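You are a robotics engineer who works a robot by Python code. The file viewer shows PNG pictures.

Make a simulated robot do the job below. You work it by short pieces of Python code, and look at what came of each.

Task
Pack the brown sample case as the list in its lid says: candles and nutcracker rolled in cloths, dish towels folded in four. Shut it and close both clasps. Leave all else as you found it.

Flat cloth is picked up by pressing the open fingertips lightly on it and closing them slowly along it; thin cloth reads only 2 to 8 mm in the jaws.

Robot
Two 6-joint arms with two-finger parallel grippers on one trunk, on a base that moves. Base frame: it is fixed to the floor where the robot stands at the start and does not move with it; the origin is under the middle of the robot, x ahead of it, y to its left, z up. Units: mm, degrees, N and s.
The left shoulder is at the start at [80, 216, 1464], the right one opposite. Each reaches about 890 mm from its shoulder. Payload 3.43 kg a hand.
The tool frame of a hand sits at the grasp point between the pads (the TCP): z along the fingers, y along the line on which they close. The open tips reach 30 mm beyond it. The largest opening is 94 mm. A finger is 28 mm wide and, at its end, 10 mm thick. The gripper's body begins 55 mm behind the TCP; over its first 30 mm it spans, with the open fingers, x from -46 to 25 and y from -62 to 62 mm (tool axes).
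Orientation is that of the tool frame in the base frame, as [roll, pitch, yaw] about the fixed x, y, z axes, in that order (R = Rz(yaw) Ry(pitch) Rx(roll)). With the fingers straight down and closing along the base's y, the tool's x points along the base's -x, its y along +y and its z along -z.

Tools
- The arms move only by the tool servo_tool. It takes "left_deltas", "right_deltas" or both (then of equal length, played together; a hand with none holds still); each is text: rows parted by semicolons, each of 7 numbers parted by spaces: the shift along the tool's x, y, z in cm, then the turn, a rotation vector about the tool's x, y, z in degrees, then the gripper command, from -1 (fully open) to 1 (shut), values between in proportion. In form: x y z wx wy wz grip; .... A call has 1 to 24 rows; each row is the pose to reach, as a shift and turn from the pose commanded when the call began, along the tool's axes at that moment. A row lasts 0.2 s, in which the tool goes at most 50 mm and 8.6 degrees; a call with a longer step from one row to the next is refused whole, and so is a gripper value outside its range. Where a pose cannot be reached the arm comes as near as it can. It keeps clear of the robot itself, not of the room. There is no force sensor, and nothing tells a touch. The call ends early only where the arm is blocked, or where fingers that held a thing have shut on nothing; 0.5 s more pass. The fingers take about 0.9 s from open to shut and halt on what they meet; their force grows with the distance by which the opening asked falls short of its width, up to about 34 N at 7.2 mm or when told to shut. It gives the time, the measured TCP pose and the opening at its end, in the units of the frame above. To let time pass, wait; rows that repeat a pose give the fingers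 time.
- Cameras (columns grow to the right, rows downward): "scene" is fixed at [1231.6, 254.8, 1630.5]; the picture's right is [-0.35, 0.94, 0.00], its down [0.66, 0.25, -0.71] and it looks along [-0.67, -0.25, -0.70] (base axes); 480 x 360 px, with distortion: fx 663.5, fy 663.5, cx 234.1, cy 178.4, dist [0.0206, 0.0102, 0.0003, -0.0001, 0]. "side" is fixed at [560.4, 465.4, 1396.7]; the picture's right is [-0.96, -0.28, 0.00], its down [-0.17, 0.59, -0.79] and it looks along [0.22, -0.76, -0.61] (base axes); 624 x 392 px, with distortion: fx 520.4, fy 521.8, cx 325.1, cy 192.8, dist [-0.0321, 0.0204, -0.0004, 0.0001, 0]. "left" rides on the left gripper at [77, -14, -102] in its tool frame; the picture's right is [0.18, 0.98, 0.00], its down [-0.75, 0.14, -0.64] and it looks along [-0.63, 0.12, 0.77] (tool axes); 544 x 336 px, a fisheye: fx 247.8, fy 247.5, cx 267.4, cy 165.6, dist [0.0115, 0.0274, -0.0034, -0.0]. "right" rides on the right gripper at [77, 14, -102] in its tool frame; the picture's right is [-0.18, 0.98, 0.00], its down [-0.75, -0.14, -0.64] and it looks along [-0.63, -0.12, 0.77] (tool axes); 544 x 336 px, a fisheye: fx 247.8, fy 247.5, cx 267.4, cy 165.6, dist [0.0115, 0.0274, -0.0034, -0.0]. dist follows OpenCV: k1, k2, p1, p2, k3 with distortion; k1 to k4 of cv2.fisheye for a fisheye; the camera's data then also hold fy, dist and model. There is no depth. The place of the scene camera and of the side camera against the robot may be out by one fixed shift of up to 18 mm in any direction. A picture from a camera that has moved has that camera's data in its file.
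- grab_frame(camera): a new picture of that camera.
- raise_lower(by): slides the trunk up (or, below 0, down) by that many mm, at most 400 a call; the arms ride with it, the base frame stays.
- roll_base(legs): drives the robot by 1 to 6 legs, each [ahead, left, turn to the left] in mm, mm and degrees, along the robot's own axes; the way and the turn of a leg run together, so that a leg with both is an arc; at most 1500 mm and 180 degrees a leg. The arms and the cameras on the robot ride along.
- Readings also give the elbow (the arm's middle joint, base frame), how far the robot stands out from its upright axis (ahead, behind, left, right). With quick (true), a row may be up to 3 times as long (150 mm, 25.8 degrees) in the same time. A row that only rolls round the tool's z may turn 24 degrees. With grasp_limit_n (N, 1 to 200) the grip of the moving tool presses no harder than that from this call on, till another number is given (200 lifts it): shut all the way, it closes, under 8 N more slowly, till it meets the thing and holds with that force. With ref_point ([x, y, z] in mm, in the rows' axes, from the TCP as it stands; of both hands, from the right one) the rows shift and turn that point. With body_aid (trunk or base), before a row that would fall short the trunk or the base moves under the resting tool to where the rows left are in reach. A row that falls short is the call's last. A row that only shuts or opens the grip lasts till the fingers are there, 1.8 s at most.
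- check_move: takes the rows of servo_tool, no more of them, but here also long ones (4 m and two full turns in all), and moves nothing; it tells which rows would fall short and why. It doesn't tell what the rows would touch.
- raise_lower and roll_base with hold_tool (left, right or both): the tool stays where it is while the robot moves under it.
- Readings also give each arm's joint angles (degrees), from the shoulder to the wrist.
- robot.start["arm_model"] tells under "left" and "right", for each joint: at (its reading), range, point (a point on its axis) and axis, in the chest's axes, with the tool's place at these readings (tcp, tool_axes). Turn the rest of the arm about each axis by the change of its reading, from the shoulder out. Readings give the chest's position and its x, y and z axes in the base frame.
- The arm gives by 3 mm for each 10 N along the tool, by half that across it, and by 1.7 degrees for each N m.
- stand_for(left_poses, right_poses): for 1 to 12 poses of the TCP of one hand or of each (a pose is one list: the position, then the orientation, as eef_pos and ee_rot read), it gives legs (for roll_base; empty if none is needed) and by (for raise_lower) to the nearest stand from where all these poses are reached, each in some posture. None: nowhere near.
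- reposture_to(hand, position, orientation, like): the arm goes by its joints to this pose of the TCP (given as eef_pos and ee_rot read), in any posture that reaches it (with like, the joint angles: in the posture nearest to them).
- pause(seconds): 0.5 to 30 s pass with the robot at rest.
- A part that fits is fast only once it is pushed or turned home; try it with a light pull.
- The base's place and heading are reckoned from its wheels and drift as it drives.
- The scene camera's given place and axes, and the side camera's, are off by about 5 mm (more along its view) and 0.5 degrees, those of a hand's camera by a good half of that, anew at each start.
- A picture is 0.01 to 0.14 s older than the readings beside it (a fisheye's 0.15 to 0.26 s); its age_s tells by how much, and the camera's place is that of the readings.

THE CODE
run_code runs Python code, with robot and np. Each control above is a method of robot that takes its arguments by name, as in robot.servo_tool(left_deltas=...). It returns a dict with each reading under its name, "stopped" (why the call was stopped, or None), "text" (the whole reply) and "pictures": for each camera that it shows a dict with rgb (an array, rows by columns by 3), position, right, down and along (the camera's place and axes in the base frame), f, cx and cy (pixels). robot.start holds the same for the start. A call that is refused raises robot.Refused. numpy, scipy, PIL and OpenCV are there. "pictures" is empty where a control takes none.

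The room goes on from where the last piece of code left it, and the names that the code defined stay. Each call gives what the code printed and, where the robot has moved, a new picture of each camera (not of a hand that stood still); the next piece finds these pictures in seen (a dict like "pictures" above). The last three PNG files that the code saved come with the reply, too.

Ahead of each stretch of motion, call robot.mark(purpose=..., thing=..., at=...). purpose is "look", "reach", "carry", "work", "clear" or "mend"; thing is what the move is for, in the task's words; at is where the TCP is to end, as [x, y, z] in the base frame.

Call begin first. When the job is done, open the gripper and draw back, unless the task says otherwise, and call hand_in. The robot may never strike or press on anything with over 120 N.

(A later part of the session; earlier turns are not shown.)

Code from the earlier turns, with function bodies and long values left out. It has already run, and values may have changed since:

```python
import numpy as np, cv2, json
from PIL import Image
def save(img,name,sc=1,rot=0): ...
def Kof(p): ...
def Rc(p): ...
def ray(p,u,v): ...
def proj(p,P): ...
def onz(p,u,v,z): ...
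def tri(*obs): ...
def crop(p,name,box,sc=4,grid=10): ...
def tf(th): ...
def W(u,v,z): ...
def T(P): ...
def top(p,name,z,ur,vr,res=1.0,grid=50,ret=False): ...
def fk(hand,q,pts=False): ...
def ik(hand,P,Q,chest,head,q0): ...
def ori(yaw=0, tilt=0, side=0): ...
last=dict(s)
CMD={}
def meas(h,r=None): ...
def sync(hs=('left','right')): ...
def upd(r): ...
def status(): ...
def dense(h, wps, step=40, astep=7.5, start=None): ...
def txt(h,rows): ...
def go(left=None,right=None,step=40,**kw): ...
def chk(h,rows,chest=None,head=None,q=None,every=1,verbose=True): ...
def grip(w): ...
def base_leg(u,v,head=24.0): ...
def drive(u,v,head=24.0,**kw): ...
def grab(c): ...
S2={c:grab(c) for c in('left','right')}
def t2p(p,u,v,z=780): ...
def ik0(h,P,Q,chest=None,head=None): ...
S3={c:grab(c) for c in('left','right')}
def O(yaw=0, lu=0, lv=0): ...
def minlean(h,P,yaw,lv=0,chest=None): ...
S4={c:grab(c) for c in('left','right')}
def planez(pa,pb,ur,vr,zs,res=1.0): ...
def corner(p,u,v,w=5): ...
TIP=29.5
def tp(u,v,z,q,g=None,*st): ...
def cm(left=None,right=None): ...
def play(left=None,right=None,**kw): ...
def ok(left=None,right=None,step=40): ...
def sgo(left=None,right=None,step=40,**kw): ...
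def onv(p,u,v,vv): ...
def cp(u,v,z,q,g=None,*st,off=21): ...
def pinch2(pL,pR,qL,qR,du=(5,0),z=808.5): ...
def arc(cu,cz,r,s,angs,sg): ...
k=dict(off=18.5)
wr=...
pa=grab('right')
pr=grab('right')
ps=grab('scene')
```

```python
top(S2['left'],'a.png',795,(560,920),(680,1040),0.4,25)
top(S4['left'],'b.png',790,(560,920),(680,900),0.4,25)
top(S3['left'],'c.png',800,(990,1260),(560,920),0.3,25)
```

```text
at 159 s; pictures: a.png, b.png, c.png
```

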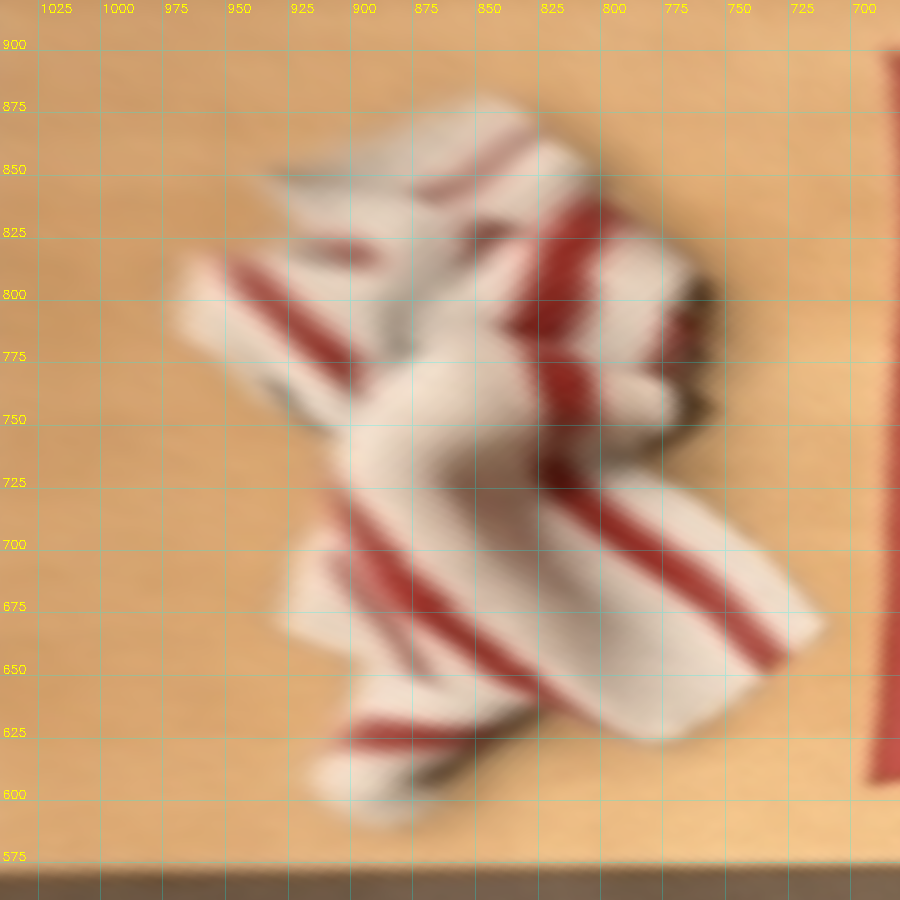

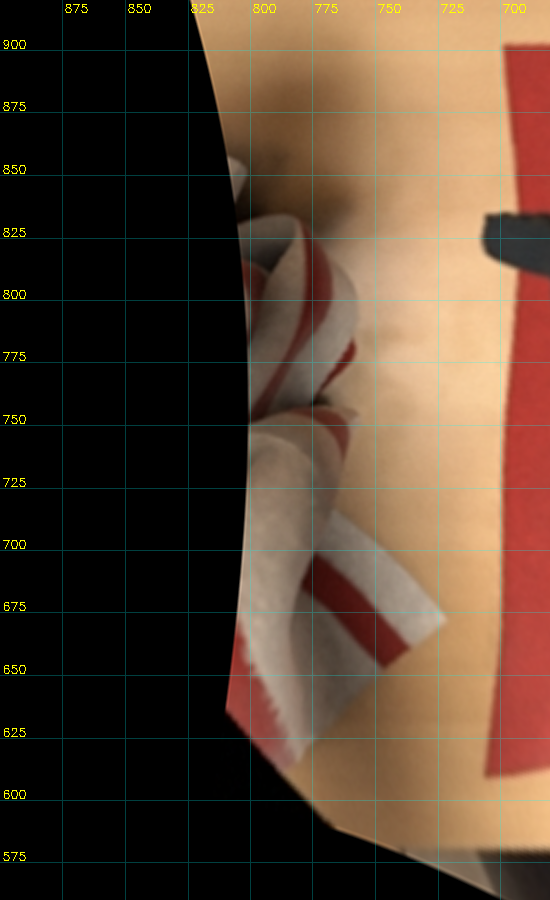

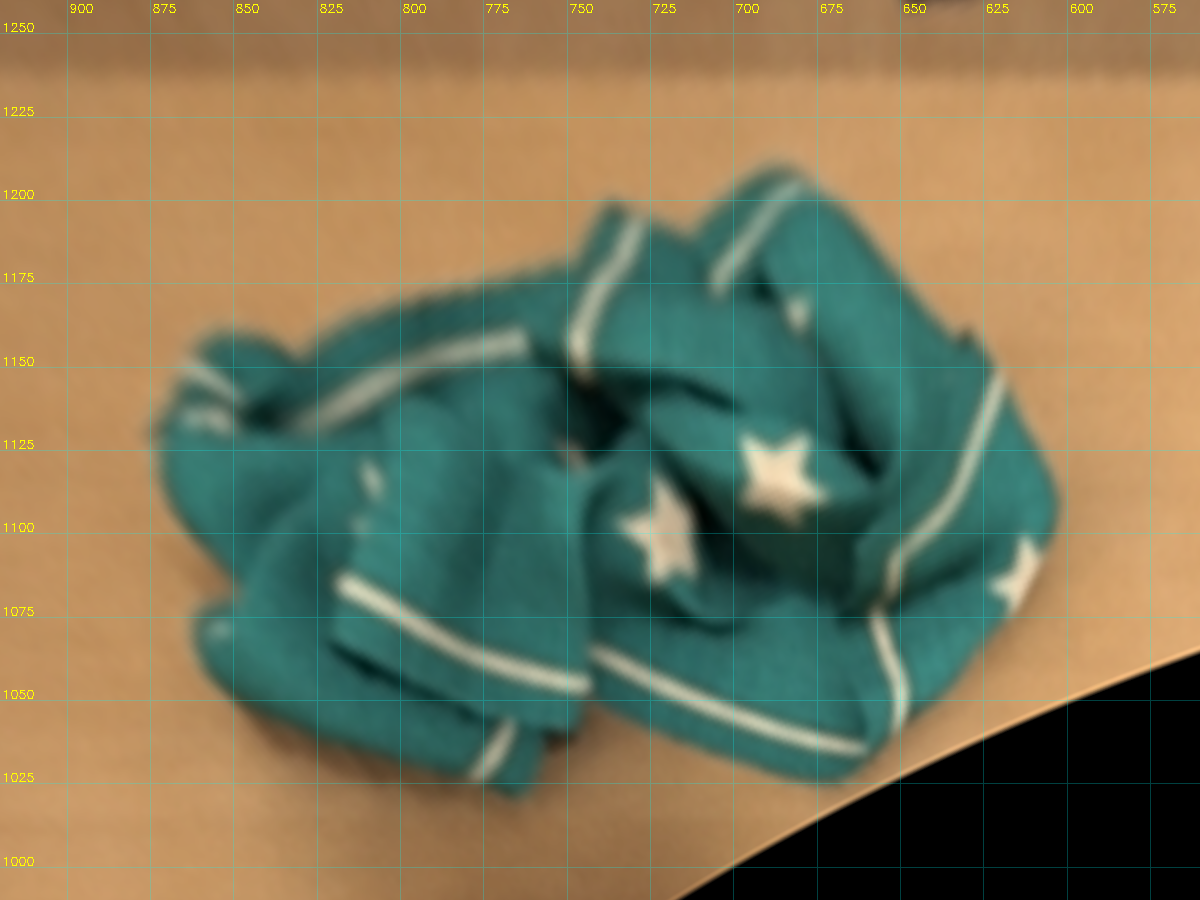

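```python
robot.mark(purpose='reach',thing='white dish towel',at=W(690,900,1050).round().tolist())
drive(310,640,24)
wl=[(W(730,975,1060),O(-90,22),grip(40))]
wr=[(W(660,560,960),O(40,10),grip(40))]
sgo(wl,wr); status()
pl,pr=grab('left'),grab('right')
top(pl,'a.png',795,(560,920),(680,1040),0.4,25); top(pr,'b.png',795,(560,920),(640,1040),0.4,25)
```

```text
left T [ 730.1  974.4 1060.4] cmd [ 730.  975. 1060.] rot err 0.1 w 39.8 q [25.4, -2.6, 0.0, 135.8, 9.9, -112.9, -109.3]
right T [659.  559.8 959.8] cmd [660. 560. 960.] rot err 0.3 w 40.0 q [-31.1, -12.3, 0.0, 127.2, -5.4, -106.1, -11.4]
base T [318.2 646. ] head 22.9 chest z 1423.8 t 164.3 stopped None
at 164 s; pictures: scene, right, left, side, a.png, b.png
```

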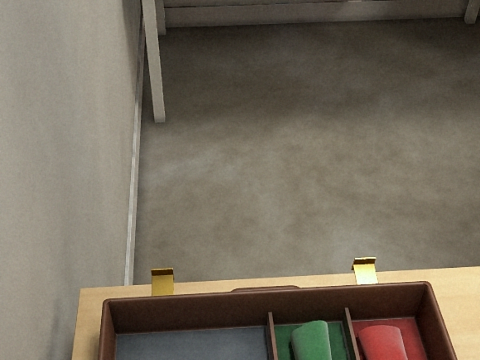

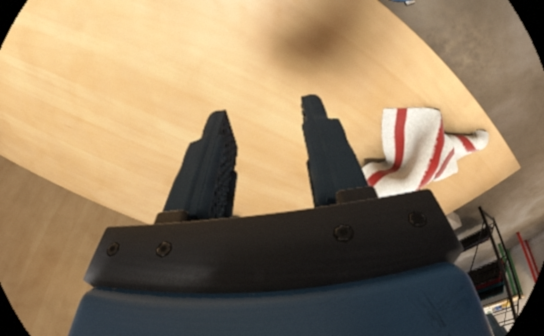

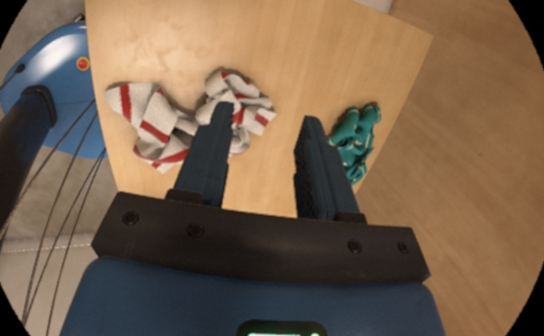

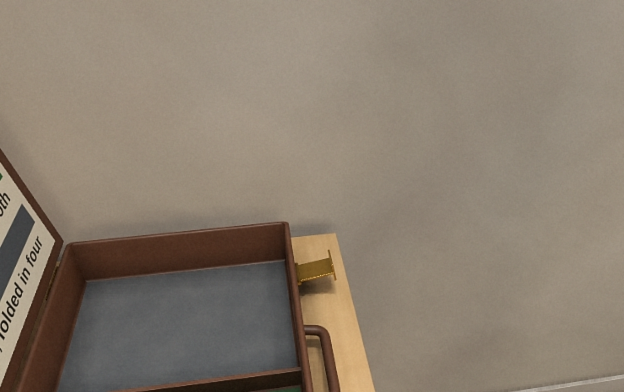

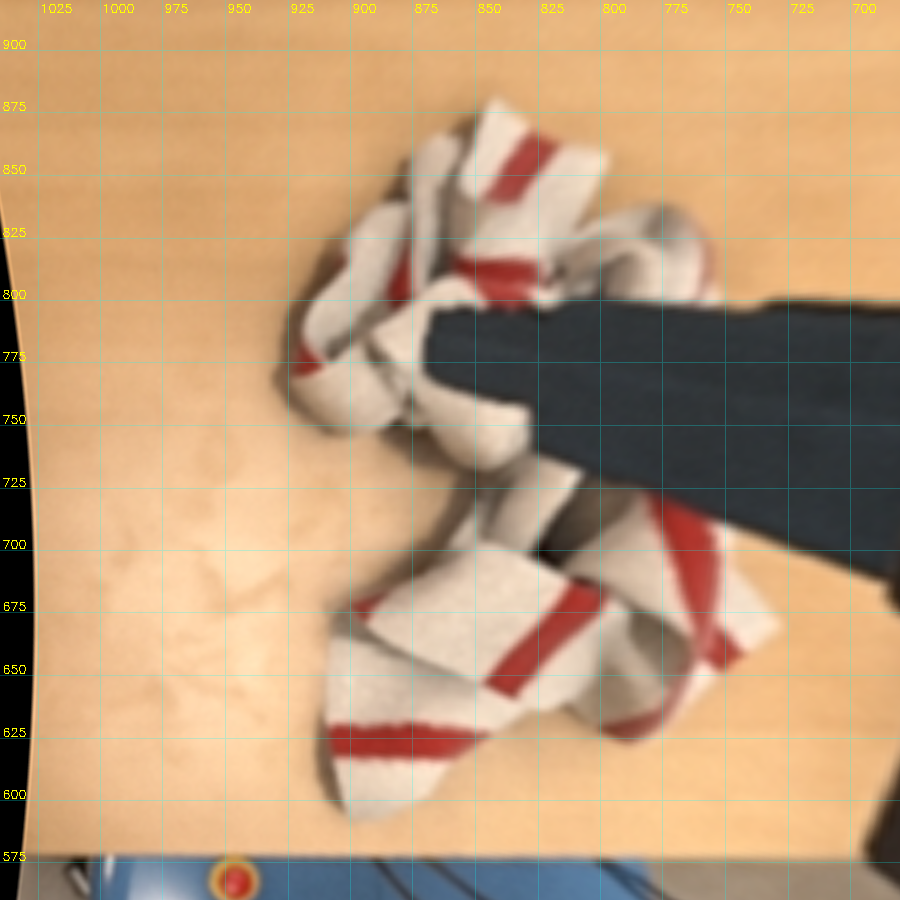

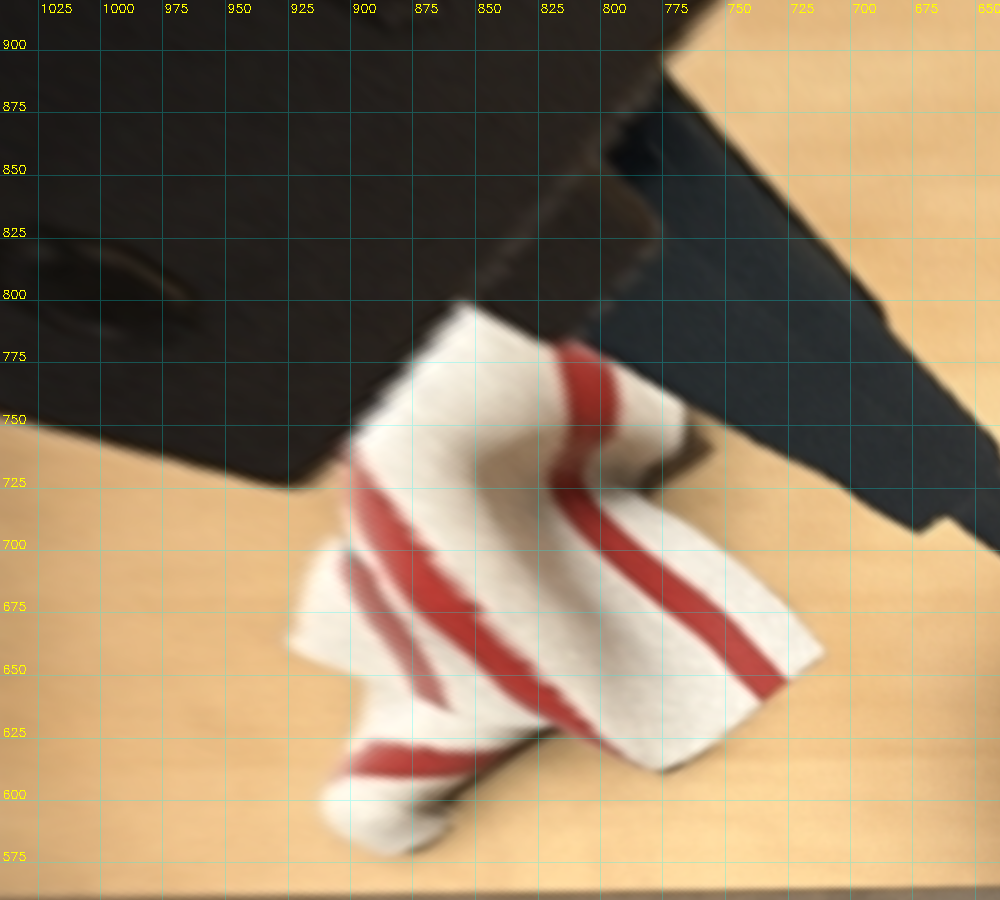

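```python
X,e=tri(t2p(pl,670,728,795),t2p(pr,659,711,795)); print(T(X),e)
robot.mark(purpose='reach',thing='corner of the white dish towel',at=W(664,742,845).round().tolist())
sgo(right=[(W(662,690,900),O(75,3),grip(34)),(W(664,738,850),O(88,0),grip(34))]); status()
pr2=grab('right'); top(pr2,'a.png',785,(580,780),(660,860),0.22,25)
```

```text
[666.36535936 719.02802994 783.8       ] [[-1.8, -0.3], [-2.0, 1.7]]
left T [ 730.2  973.9 1060.5] cmd [ 730.  975. 1060.] rot err 0.1 w 39.8 q [25.4, -2.6, 0.0, 135.8, 9.9, -112.9, -109.3]
right T [663.3 737.  850.2] cmd [664. 738. 850.] rot err 0.1 w 34.0 q [-50.0, 8.5, 0.0, 85.4, -0.1, -94.0, -38.8]
base T [318.2 646. ] head 22.9 chest z 1423.8 t 166.2 stopped None
at 166 s; pictures: scene, right, side, a.png
```

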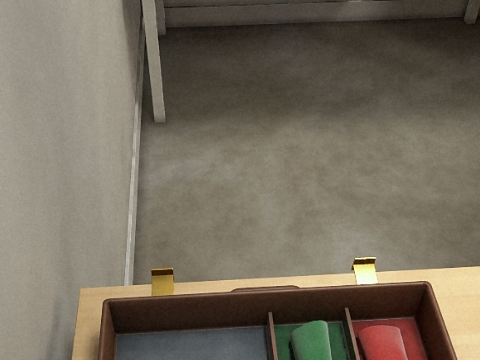

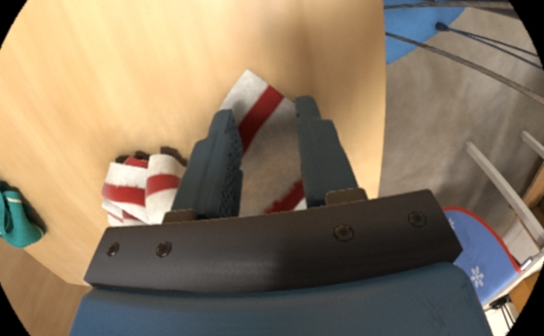

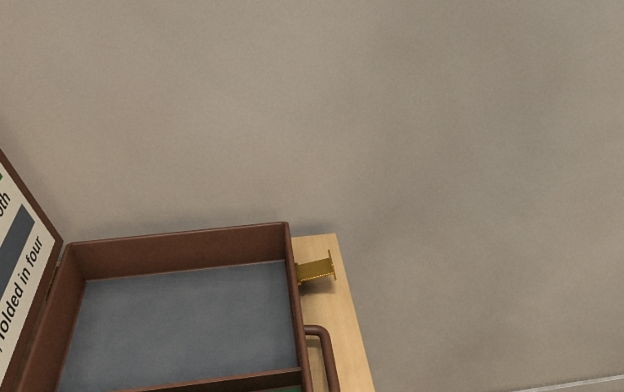

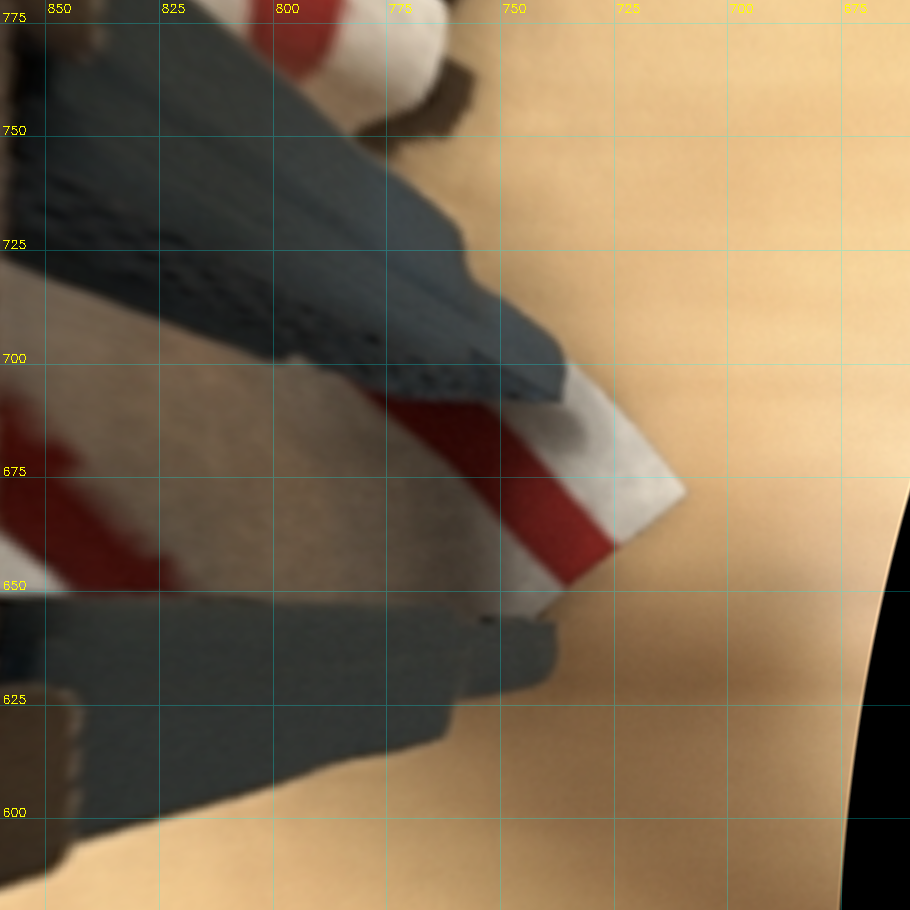

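```python
robot.mark(purpose='work',thing='white dish towel, pinch a corner',at=W(674,737,809).round().tolist())
sgo(right=[(W(674,737,828),O(86.5),grip(30),15)]+[(W(674,737,817),None,None,15),(W(674,737,808.8),None,None,5),(None,None,None,-1),(None,None,1,-5),(None,None,1,-1)],grasp_limit_n=200); status()
pa=grab('right')
for P in [(700,600,1000),(720,560,1200),(740,540,1350),(740,540,1420)]:
    print(P,[minlean('right',W(*P),86,0,np.array(last['chest position'])+[0,0,dz]) for dz in(0,80)])
```

```text
left T [ 729.8  973.9 1060.6] cmd [ 730.  975. 1060.] rot err 0.1 w 39.8 q [25.4, -2.6, 0.0, 135.8, 9.9, -112.9, -109.3]
right T [674.3 737.4 811.5] cmd [674.  737.  808.8] rot err 0.2 w 2.2 q [-48.8, 10.4, 0.0, 75.9, 0.1, -86.1, -38.5]
base T [318.2 646. ] head 22.9 chest z 1423.8 t 170.3 stopped None
(700, 600, 1000) [12, 0]
(720, 560, 1200) [None, 33]
(740, 540, 1350) [None, None]
(740, 540, 1420) [None, None]
at 170 s; pictures: scene, right, side
```

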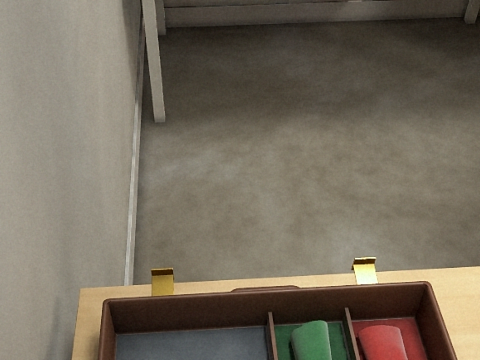

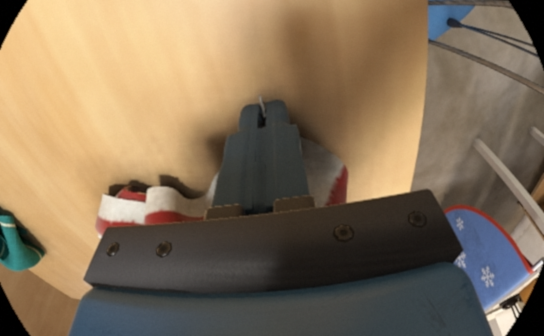

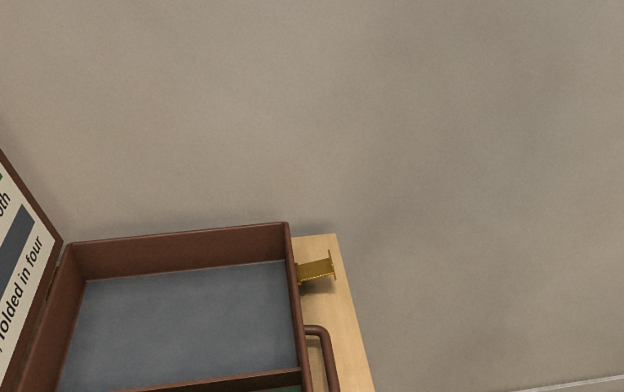

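```python
def minlean(h,P,yaw,lv=0,chest=None,tip=False):
    for lu in range(0,91,5):
        q_=O(yaw,lu,lv); Pp=P-TIP*q_[:,2] if tip else P
        q,e=ik0(h,Pp,q_,chest)
        if e<0.5 and q[5]>-113.5 and q[3]<145: return lu
    return None
for dz in (0,80):
  for P in [(760,620,1100),(800,620,1200),(830,620,1300),(850,620,1380),(900,620,1380)]:
    print(dz,P,[minlean('right',W(*P),88,lv,np.array(last['chest position'])+[0,0,dz],True) for lv in(0,30)])
```

```text
0 (760, 620, 1100) [35, 20]
0 (800, 620, 1200) [50, 40]
0 (830, 620, 1300) [60, 55]
0 (850, 620, 1380) [65, 65]
0 (900, 620, 1380) [60, 60]
80 (760, 620, 1100) [20, 5]
80 (800, 620, 1200) [35, 25]
80 (830, 620, 1300) [50, 40]
80 (850, 620, 1380) [60, 50]
80 (900, 620, 1380) [55, 45]
at 170 s; pictures: none, as the robot has not moved
```

```python
wr=[tp(680,730,830,O(87,3),1,20),tp(730,640,980,O(88,20),1,35),tp(800,500,1230,O(88,55),1,35)]
qL=O(-90,10,-60)
wl=[(None,None,None,-4),tp(790,780,1040,qL,-1,30)]
robot.mark(purpose='carry',thing='white dish towel, hang it out by a corner',at=wr[-1][0].round().tolist())
sgo(wl,wr); robot.pause(seconds=0.8); status()
pl,pr=grab('left'),grab('right')
save(pl['rgb'],'a.png',2.5,180)
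```

```text
18 rows; left hand would fall short: row 6, 7, 8, 9, 10, 11, 12, 13 (row 6: joint 5 at its end (1 is at the shoulder); short by 18.0 mm and 6.0 degrees; another posture of the arm reaches the last pose; with body_aid the robot looks for a place from which the rows are in reach)
right hand would fall short: row 16, 17, 18 (row 16: joint 3 at its end (1 is at the shoulder); short by 24.0 mm and 3.0 degrees; no clear posture reaches the last pose from here; it does with the base -71.0 mm ahead and 71.0 to the left; it does with the tool turned by [-3.0, -24.0, -18.0] degrees about the base axes; with body_aid the robot looks for a place from which the rows are in reach)
Traceback (most recent call last):
  File "code66", line 6, in <module>
    sgo(wl,wr); robot.pause(seconds=0.8); status()
    ~~~^^^^^^^
  File "code30", line 25, in sgo
    if not ok(left,right,step): raise RuntimeError('not in reach; nothing moved')
                                ^^^^^^^^^^^^^^^^^^^^^^^^^^^^^^^^^^^^^^^^^^^^^^^^^
RuntimeError: not in reach; nothing moved
at 170 s; pictures: scene, side
```

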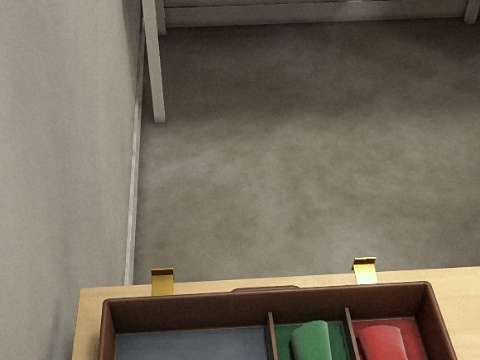

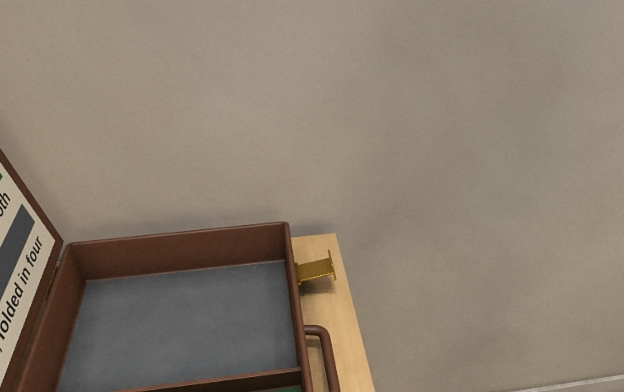

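```python
def margin(h,wps,chest=None,start=None,q=None,step=40,show=False):
    chest=np.array(last['chest position']) if chest is None else chest
    rows=dense(h,wps,step,start=start); q=q if q is not None else last[h+'_joint angles']; out=[]
    for p,r,g in rows:
        q,e=ik(h,p,r,chest,last['robot x, y, heading'][2],q); out.append(np.r_[q,e])
    out=np.array(out)
    if show: print(out)
    return dict(n=len(rows),err=out[:,7].max(),j4=(out[:,3].min(),out[:,3].max()),j6=(out[:,5].min(),out[:,5].max()),j5=(out[:,4].min(),out[:,4].max()),j7=(out[:,6].min(),out[:,6].max()),end=out[-1,:7].tolist())
ch=np.array(last['chest position'])+[0,0,80]
up=lambda h:(CMD[h][0]+[0,0,80],CMD[h][1])
wr=[tp(740,660,1000,O(88,15,5),1,35),tp(830,540,1290,O(88,52,20),1,35)]
print(margin('right',wr,ch,up('right')))
for lu in (10,25,40):
    wl=[tp(760,900,1060,O(-90,lu,-25),-1,30),tp(820,800,1050,O(-90,lu,-60),-1,30)]
    print(lu,margin('left',wl,ch,up('left')))
```

```text
{'n': 15, 'err': np.float64(0.0), 'j4': (np.float64(83.7), np.float64(145.5)), 'j6': (np.float64(-101.5), np.float64(-88.7)), 'j5': (np.float64(-5.1), np.float64(14.5)), 'j7': (np.float64(-80.4), np.float64(-40.9)), 'end': [-8.4, 9.7, 0.0, 145.5, 14.5, -101.5, -80.4]}
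10 {'n': 9, 'err': np.float64(11.0), 'j4': (np.float64(87.9), np.float64(131.7)), 'j6': (np.float64(-115.0), np.float64(-106.7)), 'j5': (np.float64(15.0), np.float64(61.7)), 'j7': (np.float64(-107.2), np.float64(-98.6)), 'end': [21.2, 10.7, 0.0, 87.9, 61.7, -106.7, -101.0]}
25 {'n': 9, 'err': np.float64(0.0), 'j4': (np.float64(91.9), np.float64(133.2)), 'j6': (np.float64(-110.8), np.float64(-100.7)), 'j5': (np.float64(16.6), np.float64(64.0)), 'j7': (np.float64(-114.5), np.float64(-108.9)), 'end': [22.7, 6.2, 0.0, 91.9, 64.0, -100.7, -114.5]}
40 {'n': 10, 'err': np.float64(0.0), 'j4': (np.float64(93.6), np.float64(134.8)), 'j6': (np.float64(-107.7), np.float64(-90.3)), 'j5': (np.float64(16.5), np.float64(67.8)), 'j7': (np.float64(-129.6), np.float64(-110.6)), 'end': [24.1, 2.4, 0.0, 93.6, 67.8, -94.8, -129.6]}
at 170 s; pictures: none, as the robot has not moved
```

```python
wr=[tp(740,660,1000,O(88,15,5),1,35),tp(850,540,1310,O(88,54,22),1,35)]
wl=[(None,None,None,-3),tp(770,910,1080,O(-90,25,-25),-1,30),tp(850,820,1080,O(-90,20,-64),-1,30)]
robot.mark(purpose='carry',thing='white dish towel, hang it out by a corner',at=wr[-1][0].round().tolist())
upd(robot.raise_lower(by=78)); sync()
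sgo(wl,wr); robot.pause(seconds=0.6); status()
pl,pr=grab('left'),grab('right')
save(pl['rgb'],'a.png',2.5,180)
```

```text
left T [ 845.1  846.3 1092.4] cmd [ 845.6  846.5 1092.2] rot err 0.1 w 94.0 q [23.3, 14.7, 0.0, 85.0, 67.1, -105.9, -108.5]
right T [ 826.3  528.1 1326.5] cmd [ 827.9  528.9 1326.1] rot err 0.1 w 2.2 q [-5.8, 13.7, 0.0, 144.0, 18.1, -102.0, -81.0]
base T [318.1 646.1] head 22.9 chest z 1501.7 t 176.2 stopped None
at 179 s; pictures: scene, right, left, side, a.png
```

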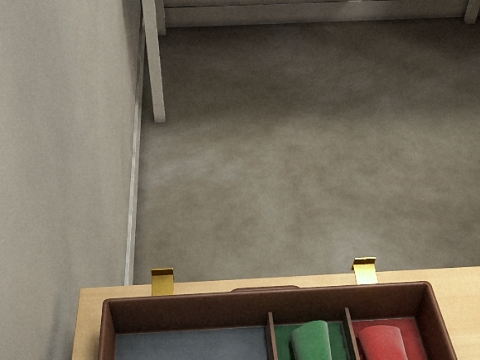

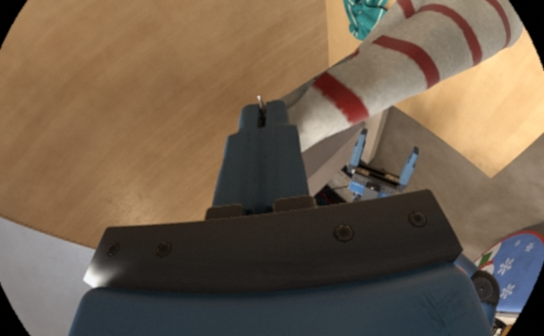

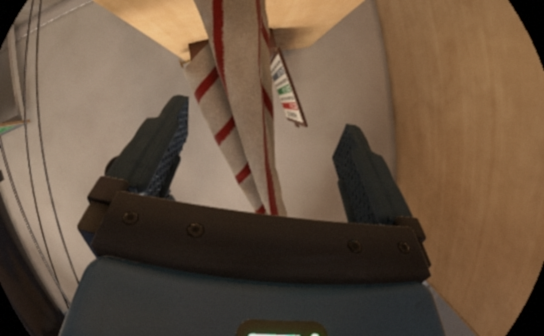

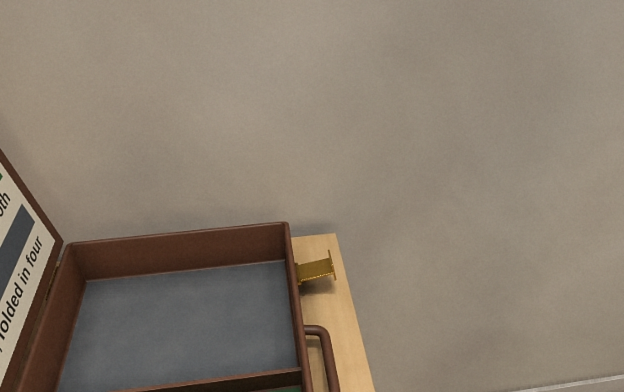

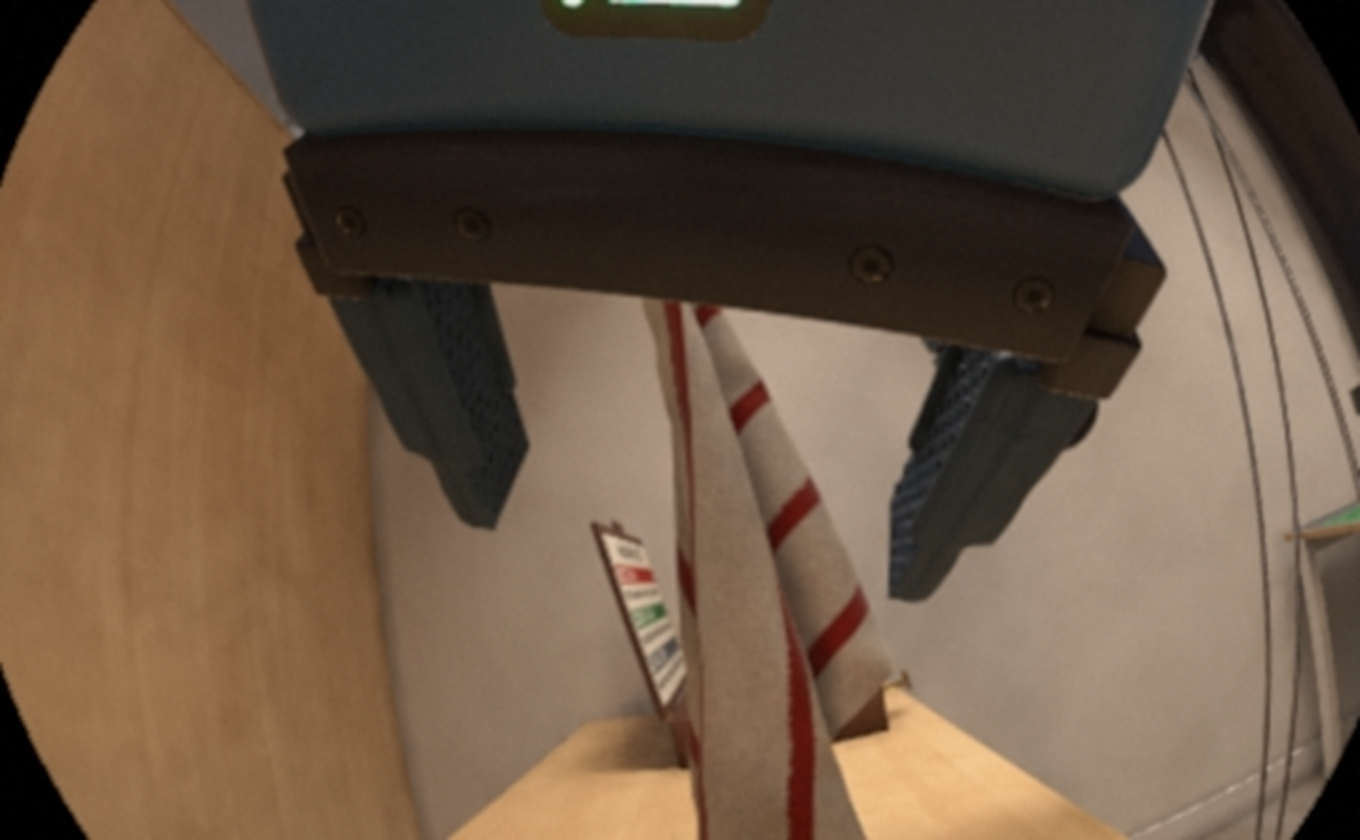

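```python
crop(pl,'a.png',(150,0,310,220),5); crop(pr,'b.png',(270,0,544,170),4.5)
d=ray(pl,182,66)
for vv in (480,540,600): 
    X=onv(pl,182,66,vv); print(X.round(0),np.linalg.norm(X-[850,540,1310]).round(0),proj(pr,W(*X)).round(0))
```

```text
[728. 480. 961.] 375.0 [[566. -22.]]
[741. 540. 973.] 354.0 [[534.  18.]]
[755. 600. 986.] 343.0 [[504.  52.]]
at 179 s; pictures: a.png, b.png
```

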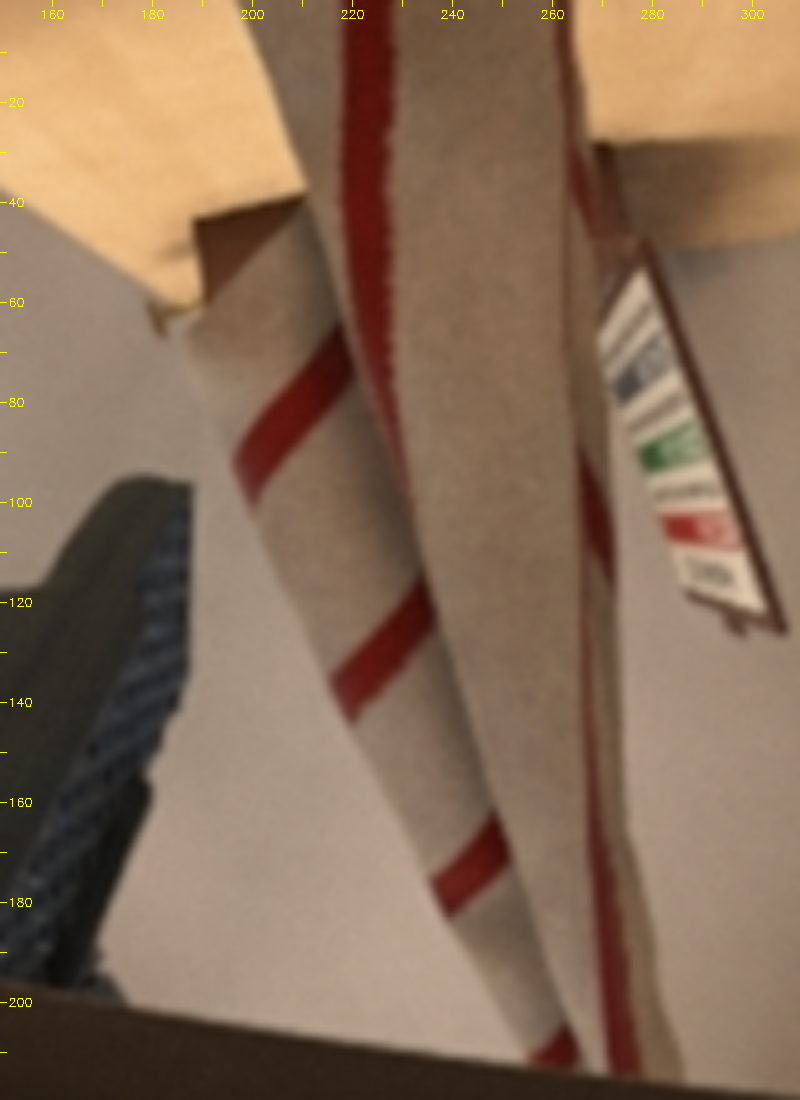

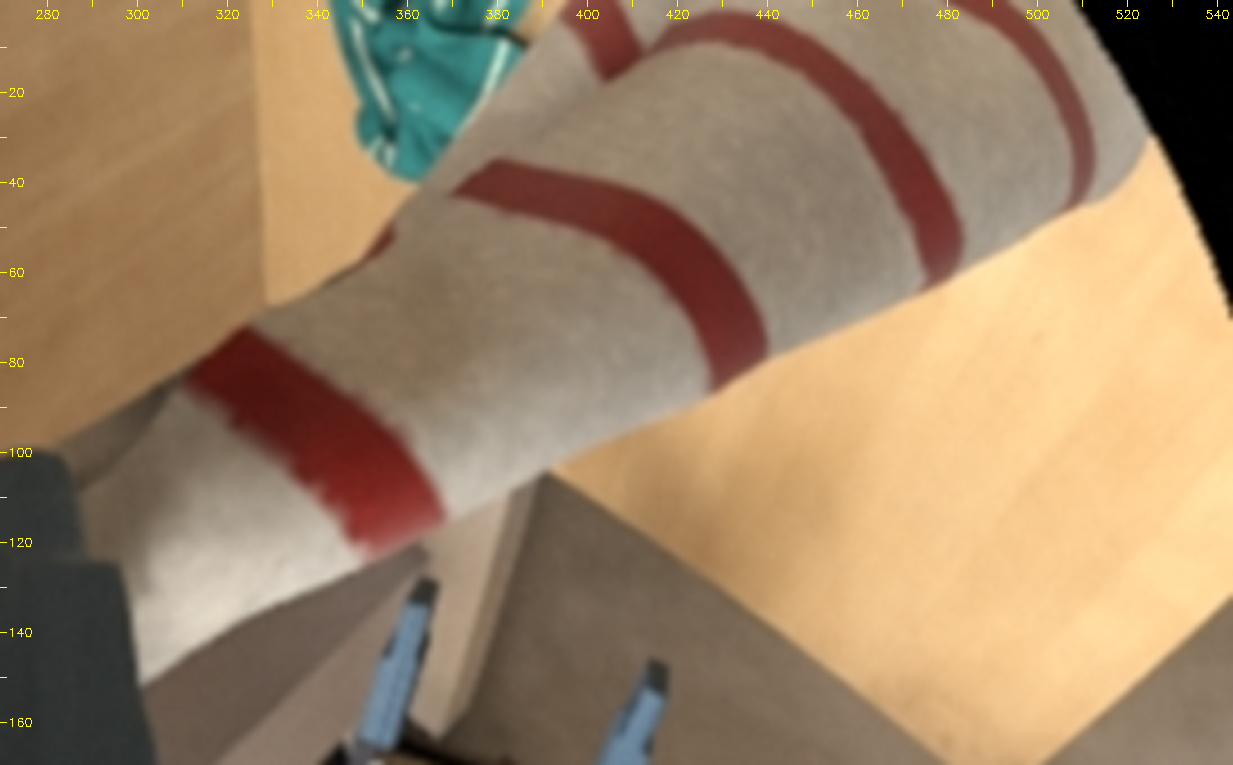

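```python
HL1=pl; HR1=pr
q=ori(-58,68)
wl=[tp(760,760,1030,O(-75,20,-62),grip(80),30),tp(680,650,1000,q,grip(70),30)]
print(margin('left',wl))
robot.mark(purpose='reach',thing='second corner of the white dish towel',at=wl[-1][0].round().tolist())
sgo(wl); status()
pl,pr=grab('left'),grab('right')
save(pl['rgb'],'a.png',2.5,180); crop(pl,'b.png',(150,0,400,220),4)
```

```text
{'n': 9, 'err': np.float64(0.0), 'j4': (np.float64(89.1), np.float64(111.6)), 'j6': (np.float64(-105.0), np.float64(-50.0)), 'j5': (np.float64(64.4), np.float64(67.9)), 'j7': (np.float64(-105.0), np.float64(-81.7)), 'end': [-7.0, -29.5, 0.0, 111.6, 67.9, -50.0, -81.7]}
left T [ 665.8  672.7 1011.1] cmd [ 665.5  673.2 1011.1] rot err 0.3 w 69.1 q [-7.9, -29.2, 0.0, 111.7, 67.0, -49.8, -80.8]
right T [ 826.1  528.1 1326.5] cmd [ 827.9  528.9 1326.1] rot err 0.1 w 2.2 q [-5.8, 13.7, 0.0, 144.0, 18.1, -102.0, -81.0]
base T [318.2 646. ] head 22.9 chest z 1501.7 t 183.4 stopped None
at 185 s; pictures: scene, left, side, a.png, b.png
```

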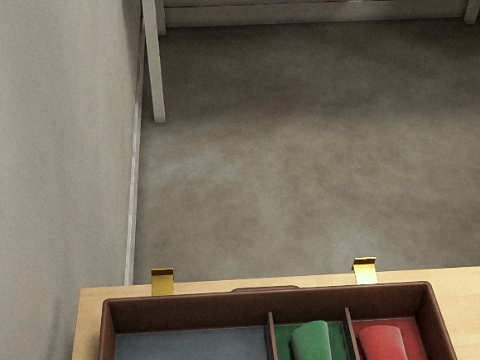

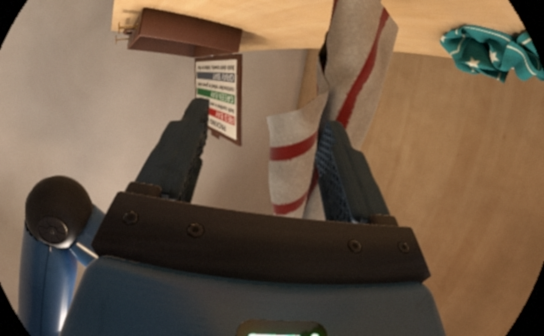

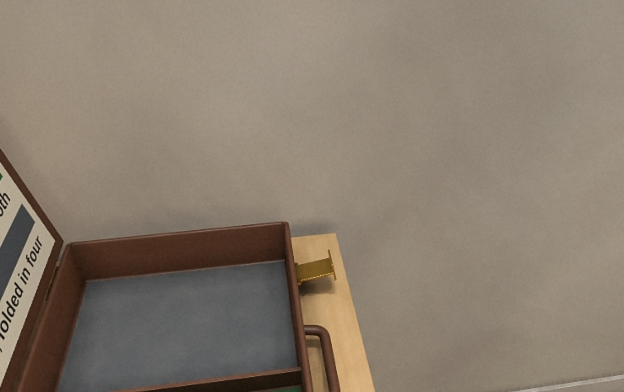

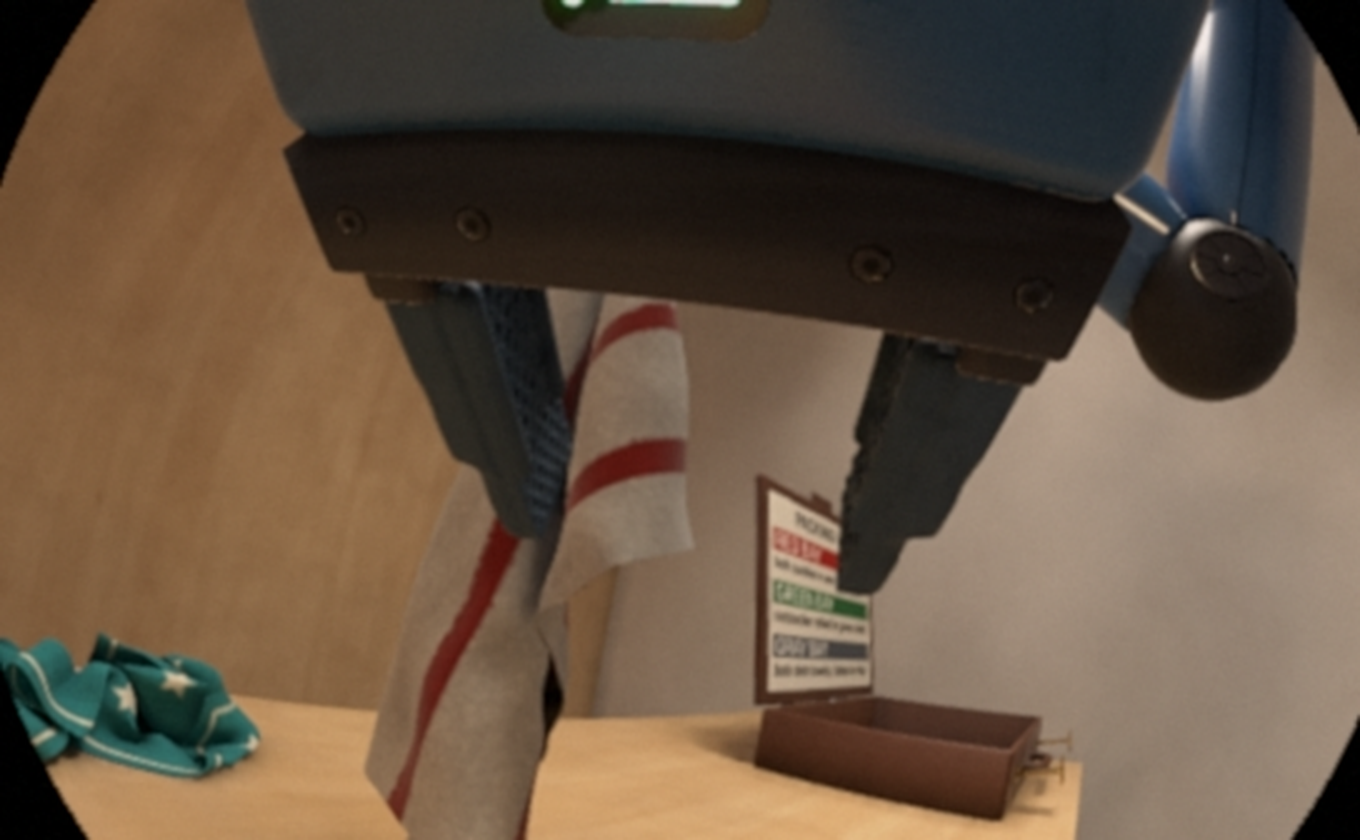

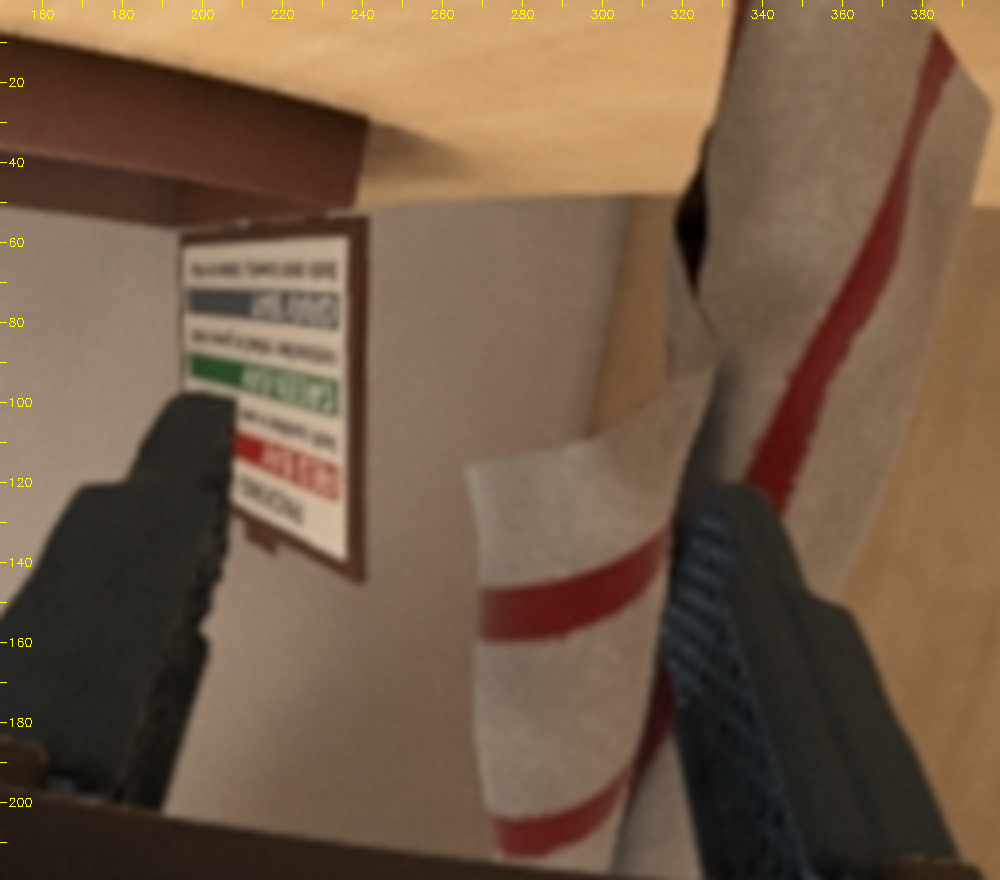

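```python
print(T(HR1['position']),T(pl['position']),T(HL1['position']))
for a,b in [((412,12),(273,208)),((372,40),(273,208)),((412,12),(269,153))]:
    X,e=tri((HR1,*a),(pl,*b)); print(T(X).round(0),e, np.linalg.norm(T(X)-[850,540,1310]).round())
for dd in (200,230,260,290,320):
    X=pl['position']+ray(pl,266,116)*dd; print(dd,T(X).round(0),np.linalg.norm(T(X)-[850,540,1310]).round(),proj(HL1,X).round(0),proj(HR1,X).round(0))
for px in [(298,108),(315,138),(300,153),(285,154)]:
  for dd in (200,230,260,290):
    X=pl['position']+ray(pl,*px)*dd; print(px,dd,T(X).round(0),proj(HL1,X).round(0),proj(HR1,X).round(0))
```

```text
[ 763.71368647  419.6503367  1351.3       ] [588.49092222 769.57218925 978.1       ] [ 839.75891825  971.53269076 1064.6       ]
[ 832.  512. 1159.] [[7.2, -6.5], [3.4, 3.7]] 155.0
[ 843.  518. 1179.] [[22.6, -25.7], [8.5, 14.7]] 133.0
[ 832.  521. 1088.] [[33.4, -19.5], [19.8, 19.2]] 223.0
200 [707. 610. 998.] 350.0 [[152.  81.]] [[528.  81.]]
230 [ 725.  586. 1001.] 336.0 [[168.  81.]] [[526.  61.]]
260 [ 743.  562. 1004.] 325.0 [[183.  81.]] [[522.  40.]]
290 [ 761.  538. 1007.] 316.0 [[196.  82.]] [[517.  16.]]
320 [ 779.  514. 1010.] 309.0 [[209.  82.]] [[511.  -8.]]
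(298, 108) 200 [726. 625. 987.] [[159.  69.]] [[513.  77.]]
(298, 108) 230 [747. 603. 988.] [[177.  69.]] [[507.  58.]]
(298, 108) 260 [768. 581. 990.] [[193.  68.]] [[501.  38.]]
(298, 108) 290 [788. 560. 991.] [[208.  68.]] [[493.  16.]]
(315, 138) 200 [ 737.  639. 1008.] [[165.  80.]] [[499.  87.]]
(315, 138) 230 [ 760.  620. 1012.] [[185.  81.]] [[491.  70.]]
(315, 138) 260 [ 782.  600. 1017.] [[203.  81.]] [[481.  51.]]
(315, 138) 290 [ 804.  581. 1021.] [[219.  82.]] [[471.  32.]]
(300, 153) 200 [ 729.  634. 1022.] [[163.  92.]] [[503.  93.]]
(300, 153) 230 [ 750.  614. 1028.] [[182.  94.]] [[496.  76.]]
(300, 153) 260 [ 771.  594. 1035.] [[199.  95.]] [[487.  57.]]
(300, 153) 290 [ 792.  573. 1042.] [[215.  97.]] [[477.  37.]]
(285, 154) 200 [ 720.  627. 1025.] [[159.  96.]] [[511.  94.]]
(285, 154) 230 [ 740.  605. 1032.] [[177.  98.]] [[505.  77.]]
(285, 154) 260 [ 760.  584. 1039.] [[194.  99.]] [[498.  57.]]
(285, 154) 290 [ 779.  562. 1046.] [[209. 101.]] [[489.  36.]]
at 185 s; pictures: none, as the robot has not moved
```

```python
pl,pr=grab('left'),grab('right')
def epi(pa,pts,pb,name,box,sc=4,dds=range(150,420,20)):
    x0,y0,x1,y1=box; im=np.ascontiguousarray(cv2.resize(pb['rgb'][y0:y1,x0:x1],None,fx=sc,fy=sc,interpolation=cv2.INTER_CUBIC))
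    cols=[(0,255,0),(0,255,255),(255,0,255),(255,255,0),(0,128,255)]
    for j,px in enumerate(pts):
        for dd in dds:
            a=proj(pb,pa['position']+ray(pa,*px)*dd)[0]; c=(int((a[0]-x0+.5)*sc),int((a[1]-y0+.5)*sc))
            cv2.circle(im,c,2,cols[j%5],-1); cv2.putText(im,str(dd),(c[0]+4,c[1]+4),0,0.35,cols[j%5],1)
    Image.fromarray(im).save(name)
epi(pl,[(266,116),(269,153),(273,208),(315,138)],pr,'a.png',(340,0,544,140),6)
crop(pl,'b.png',(230,60,400,220),5)
```

```text
at 185 s; pictures: a.png, b.png
```

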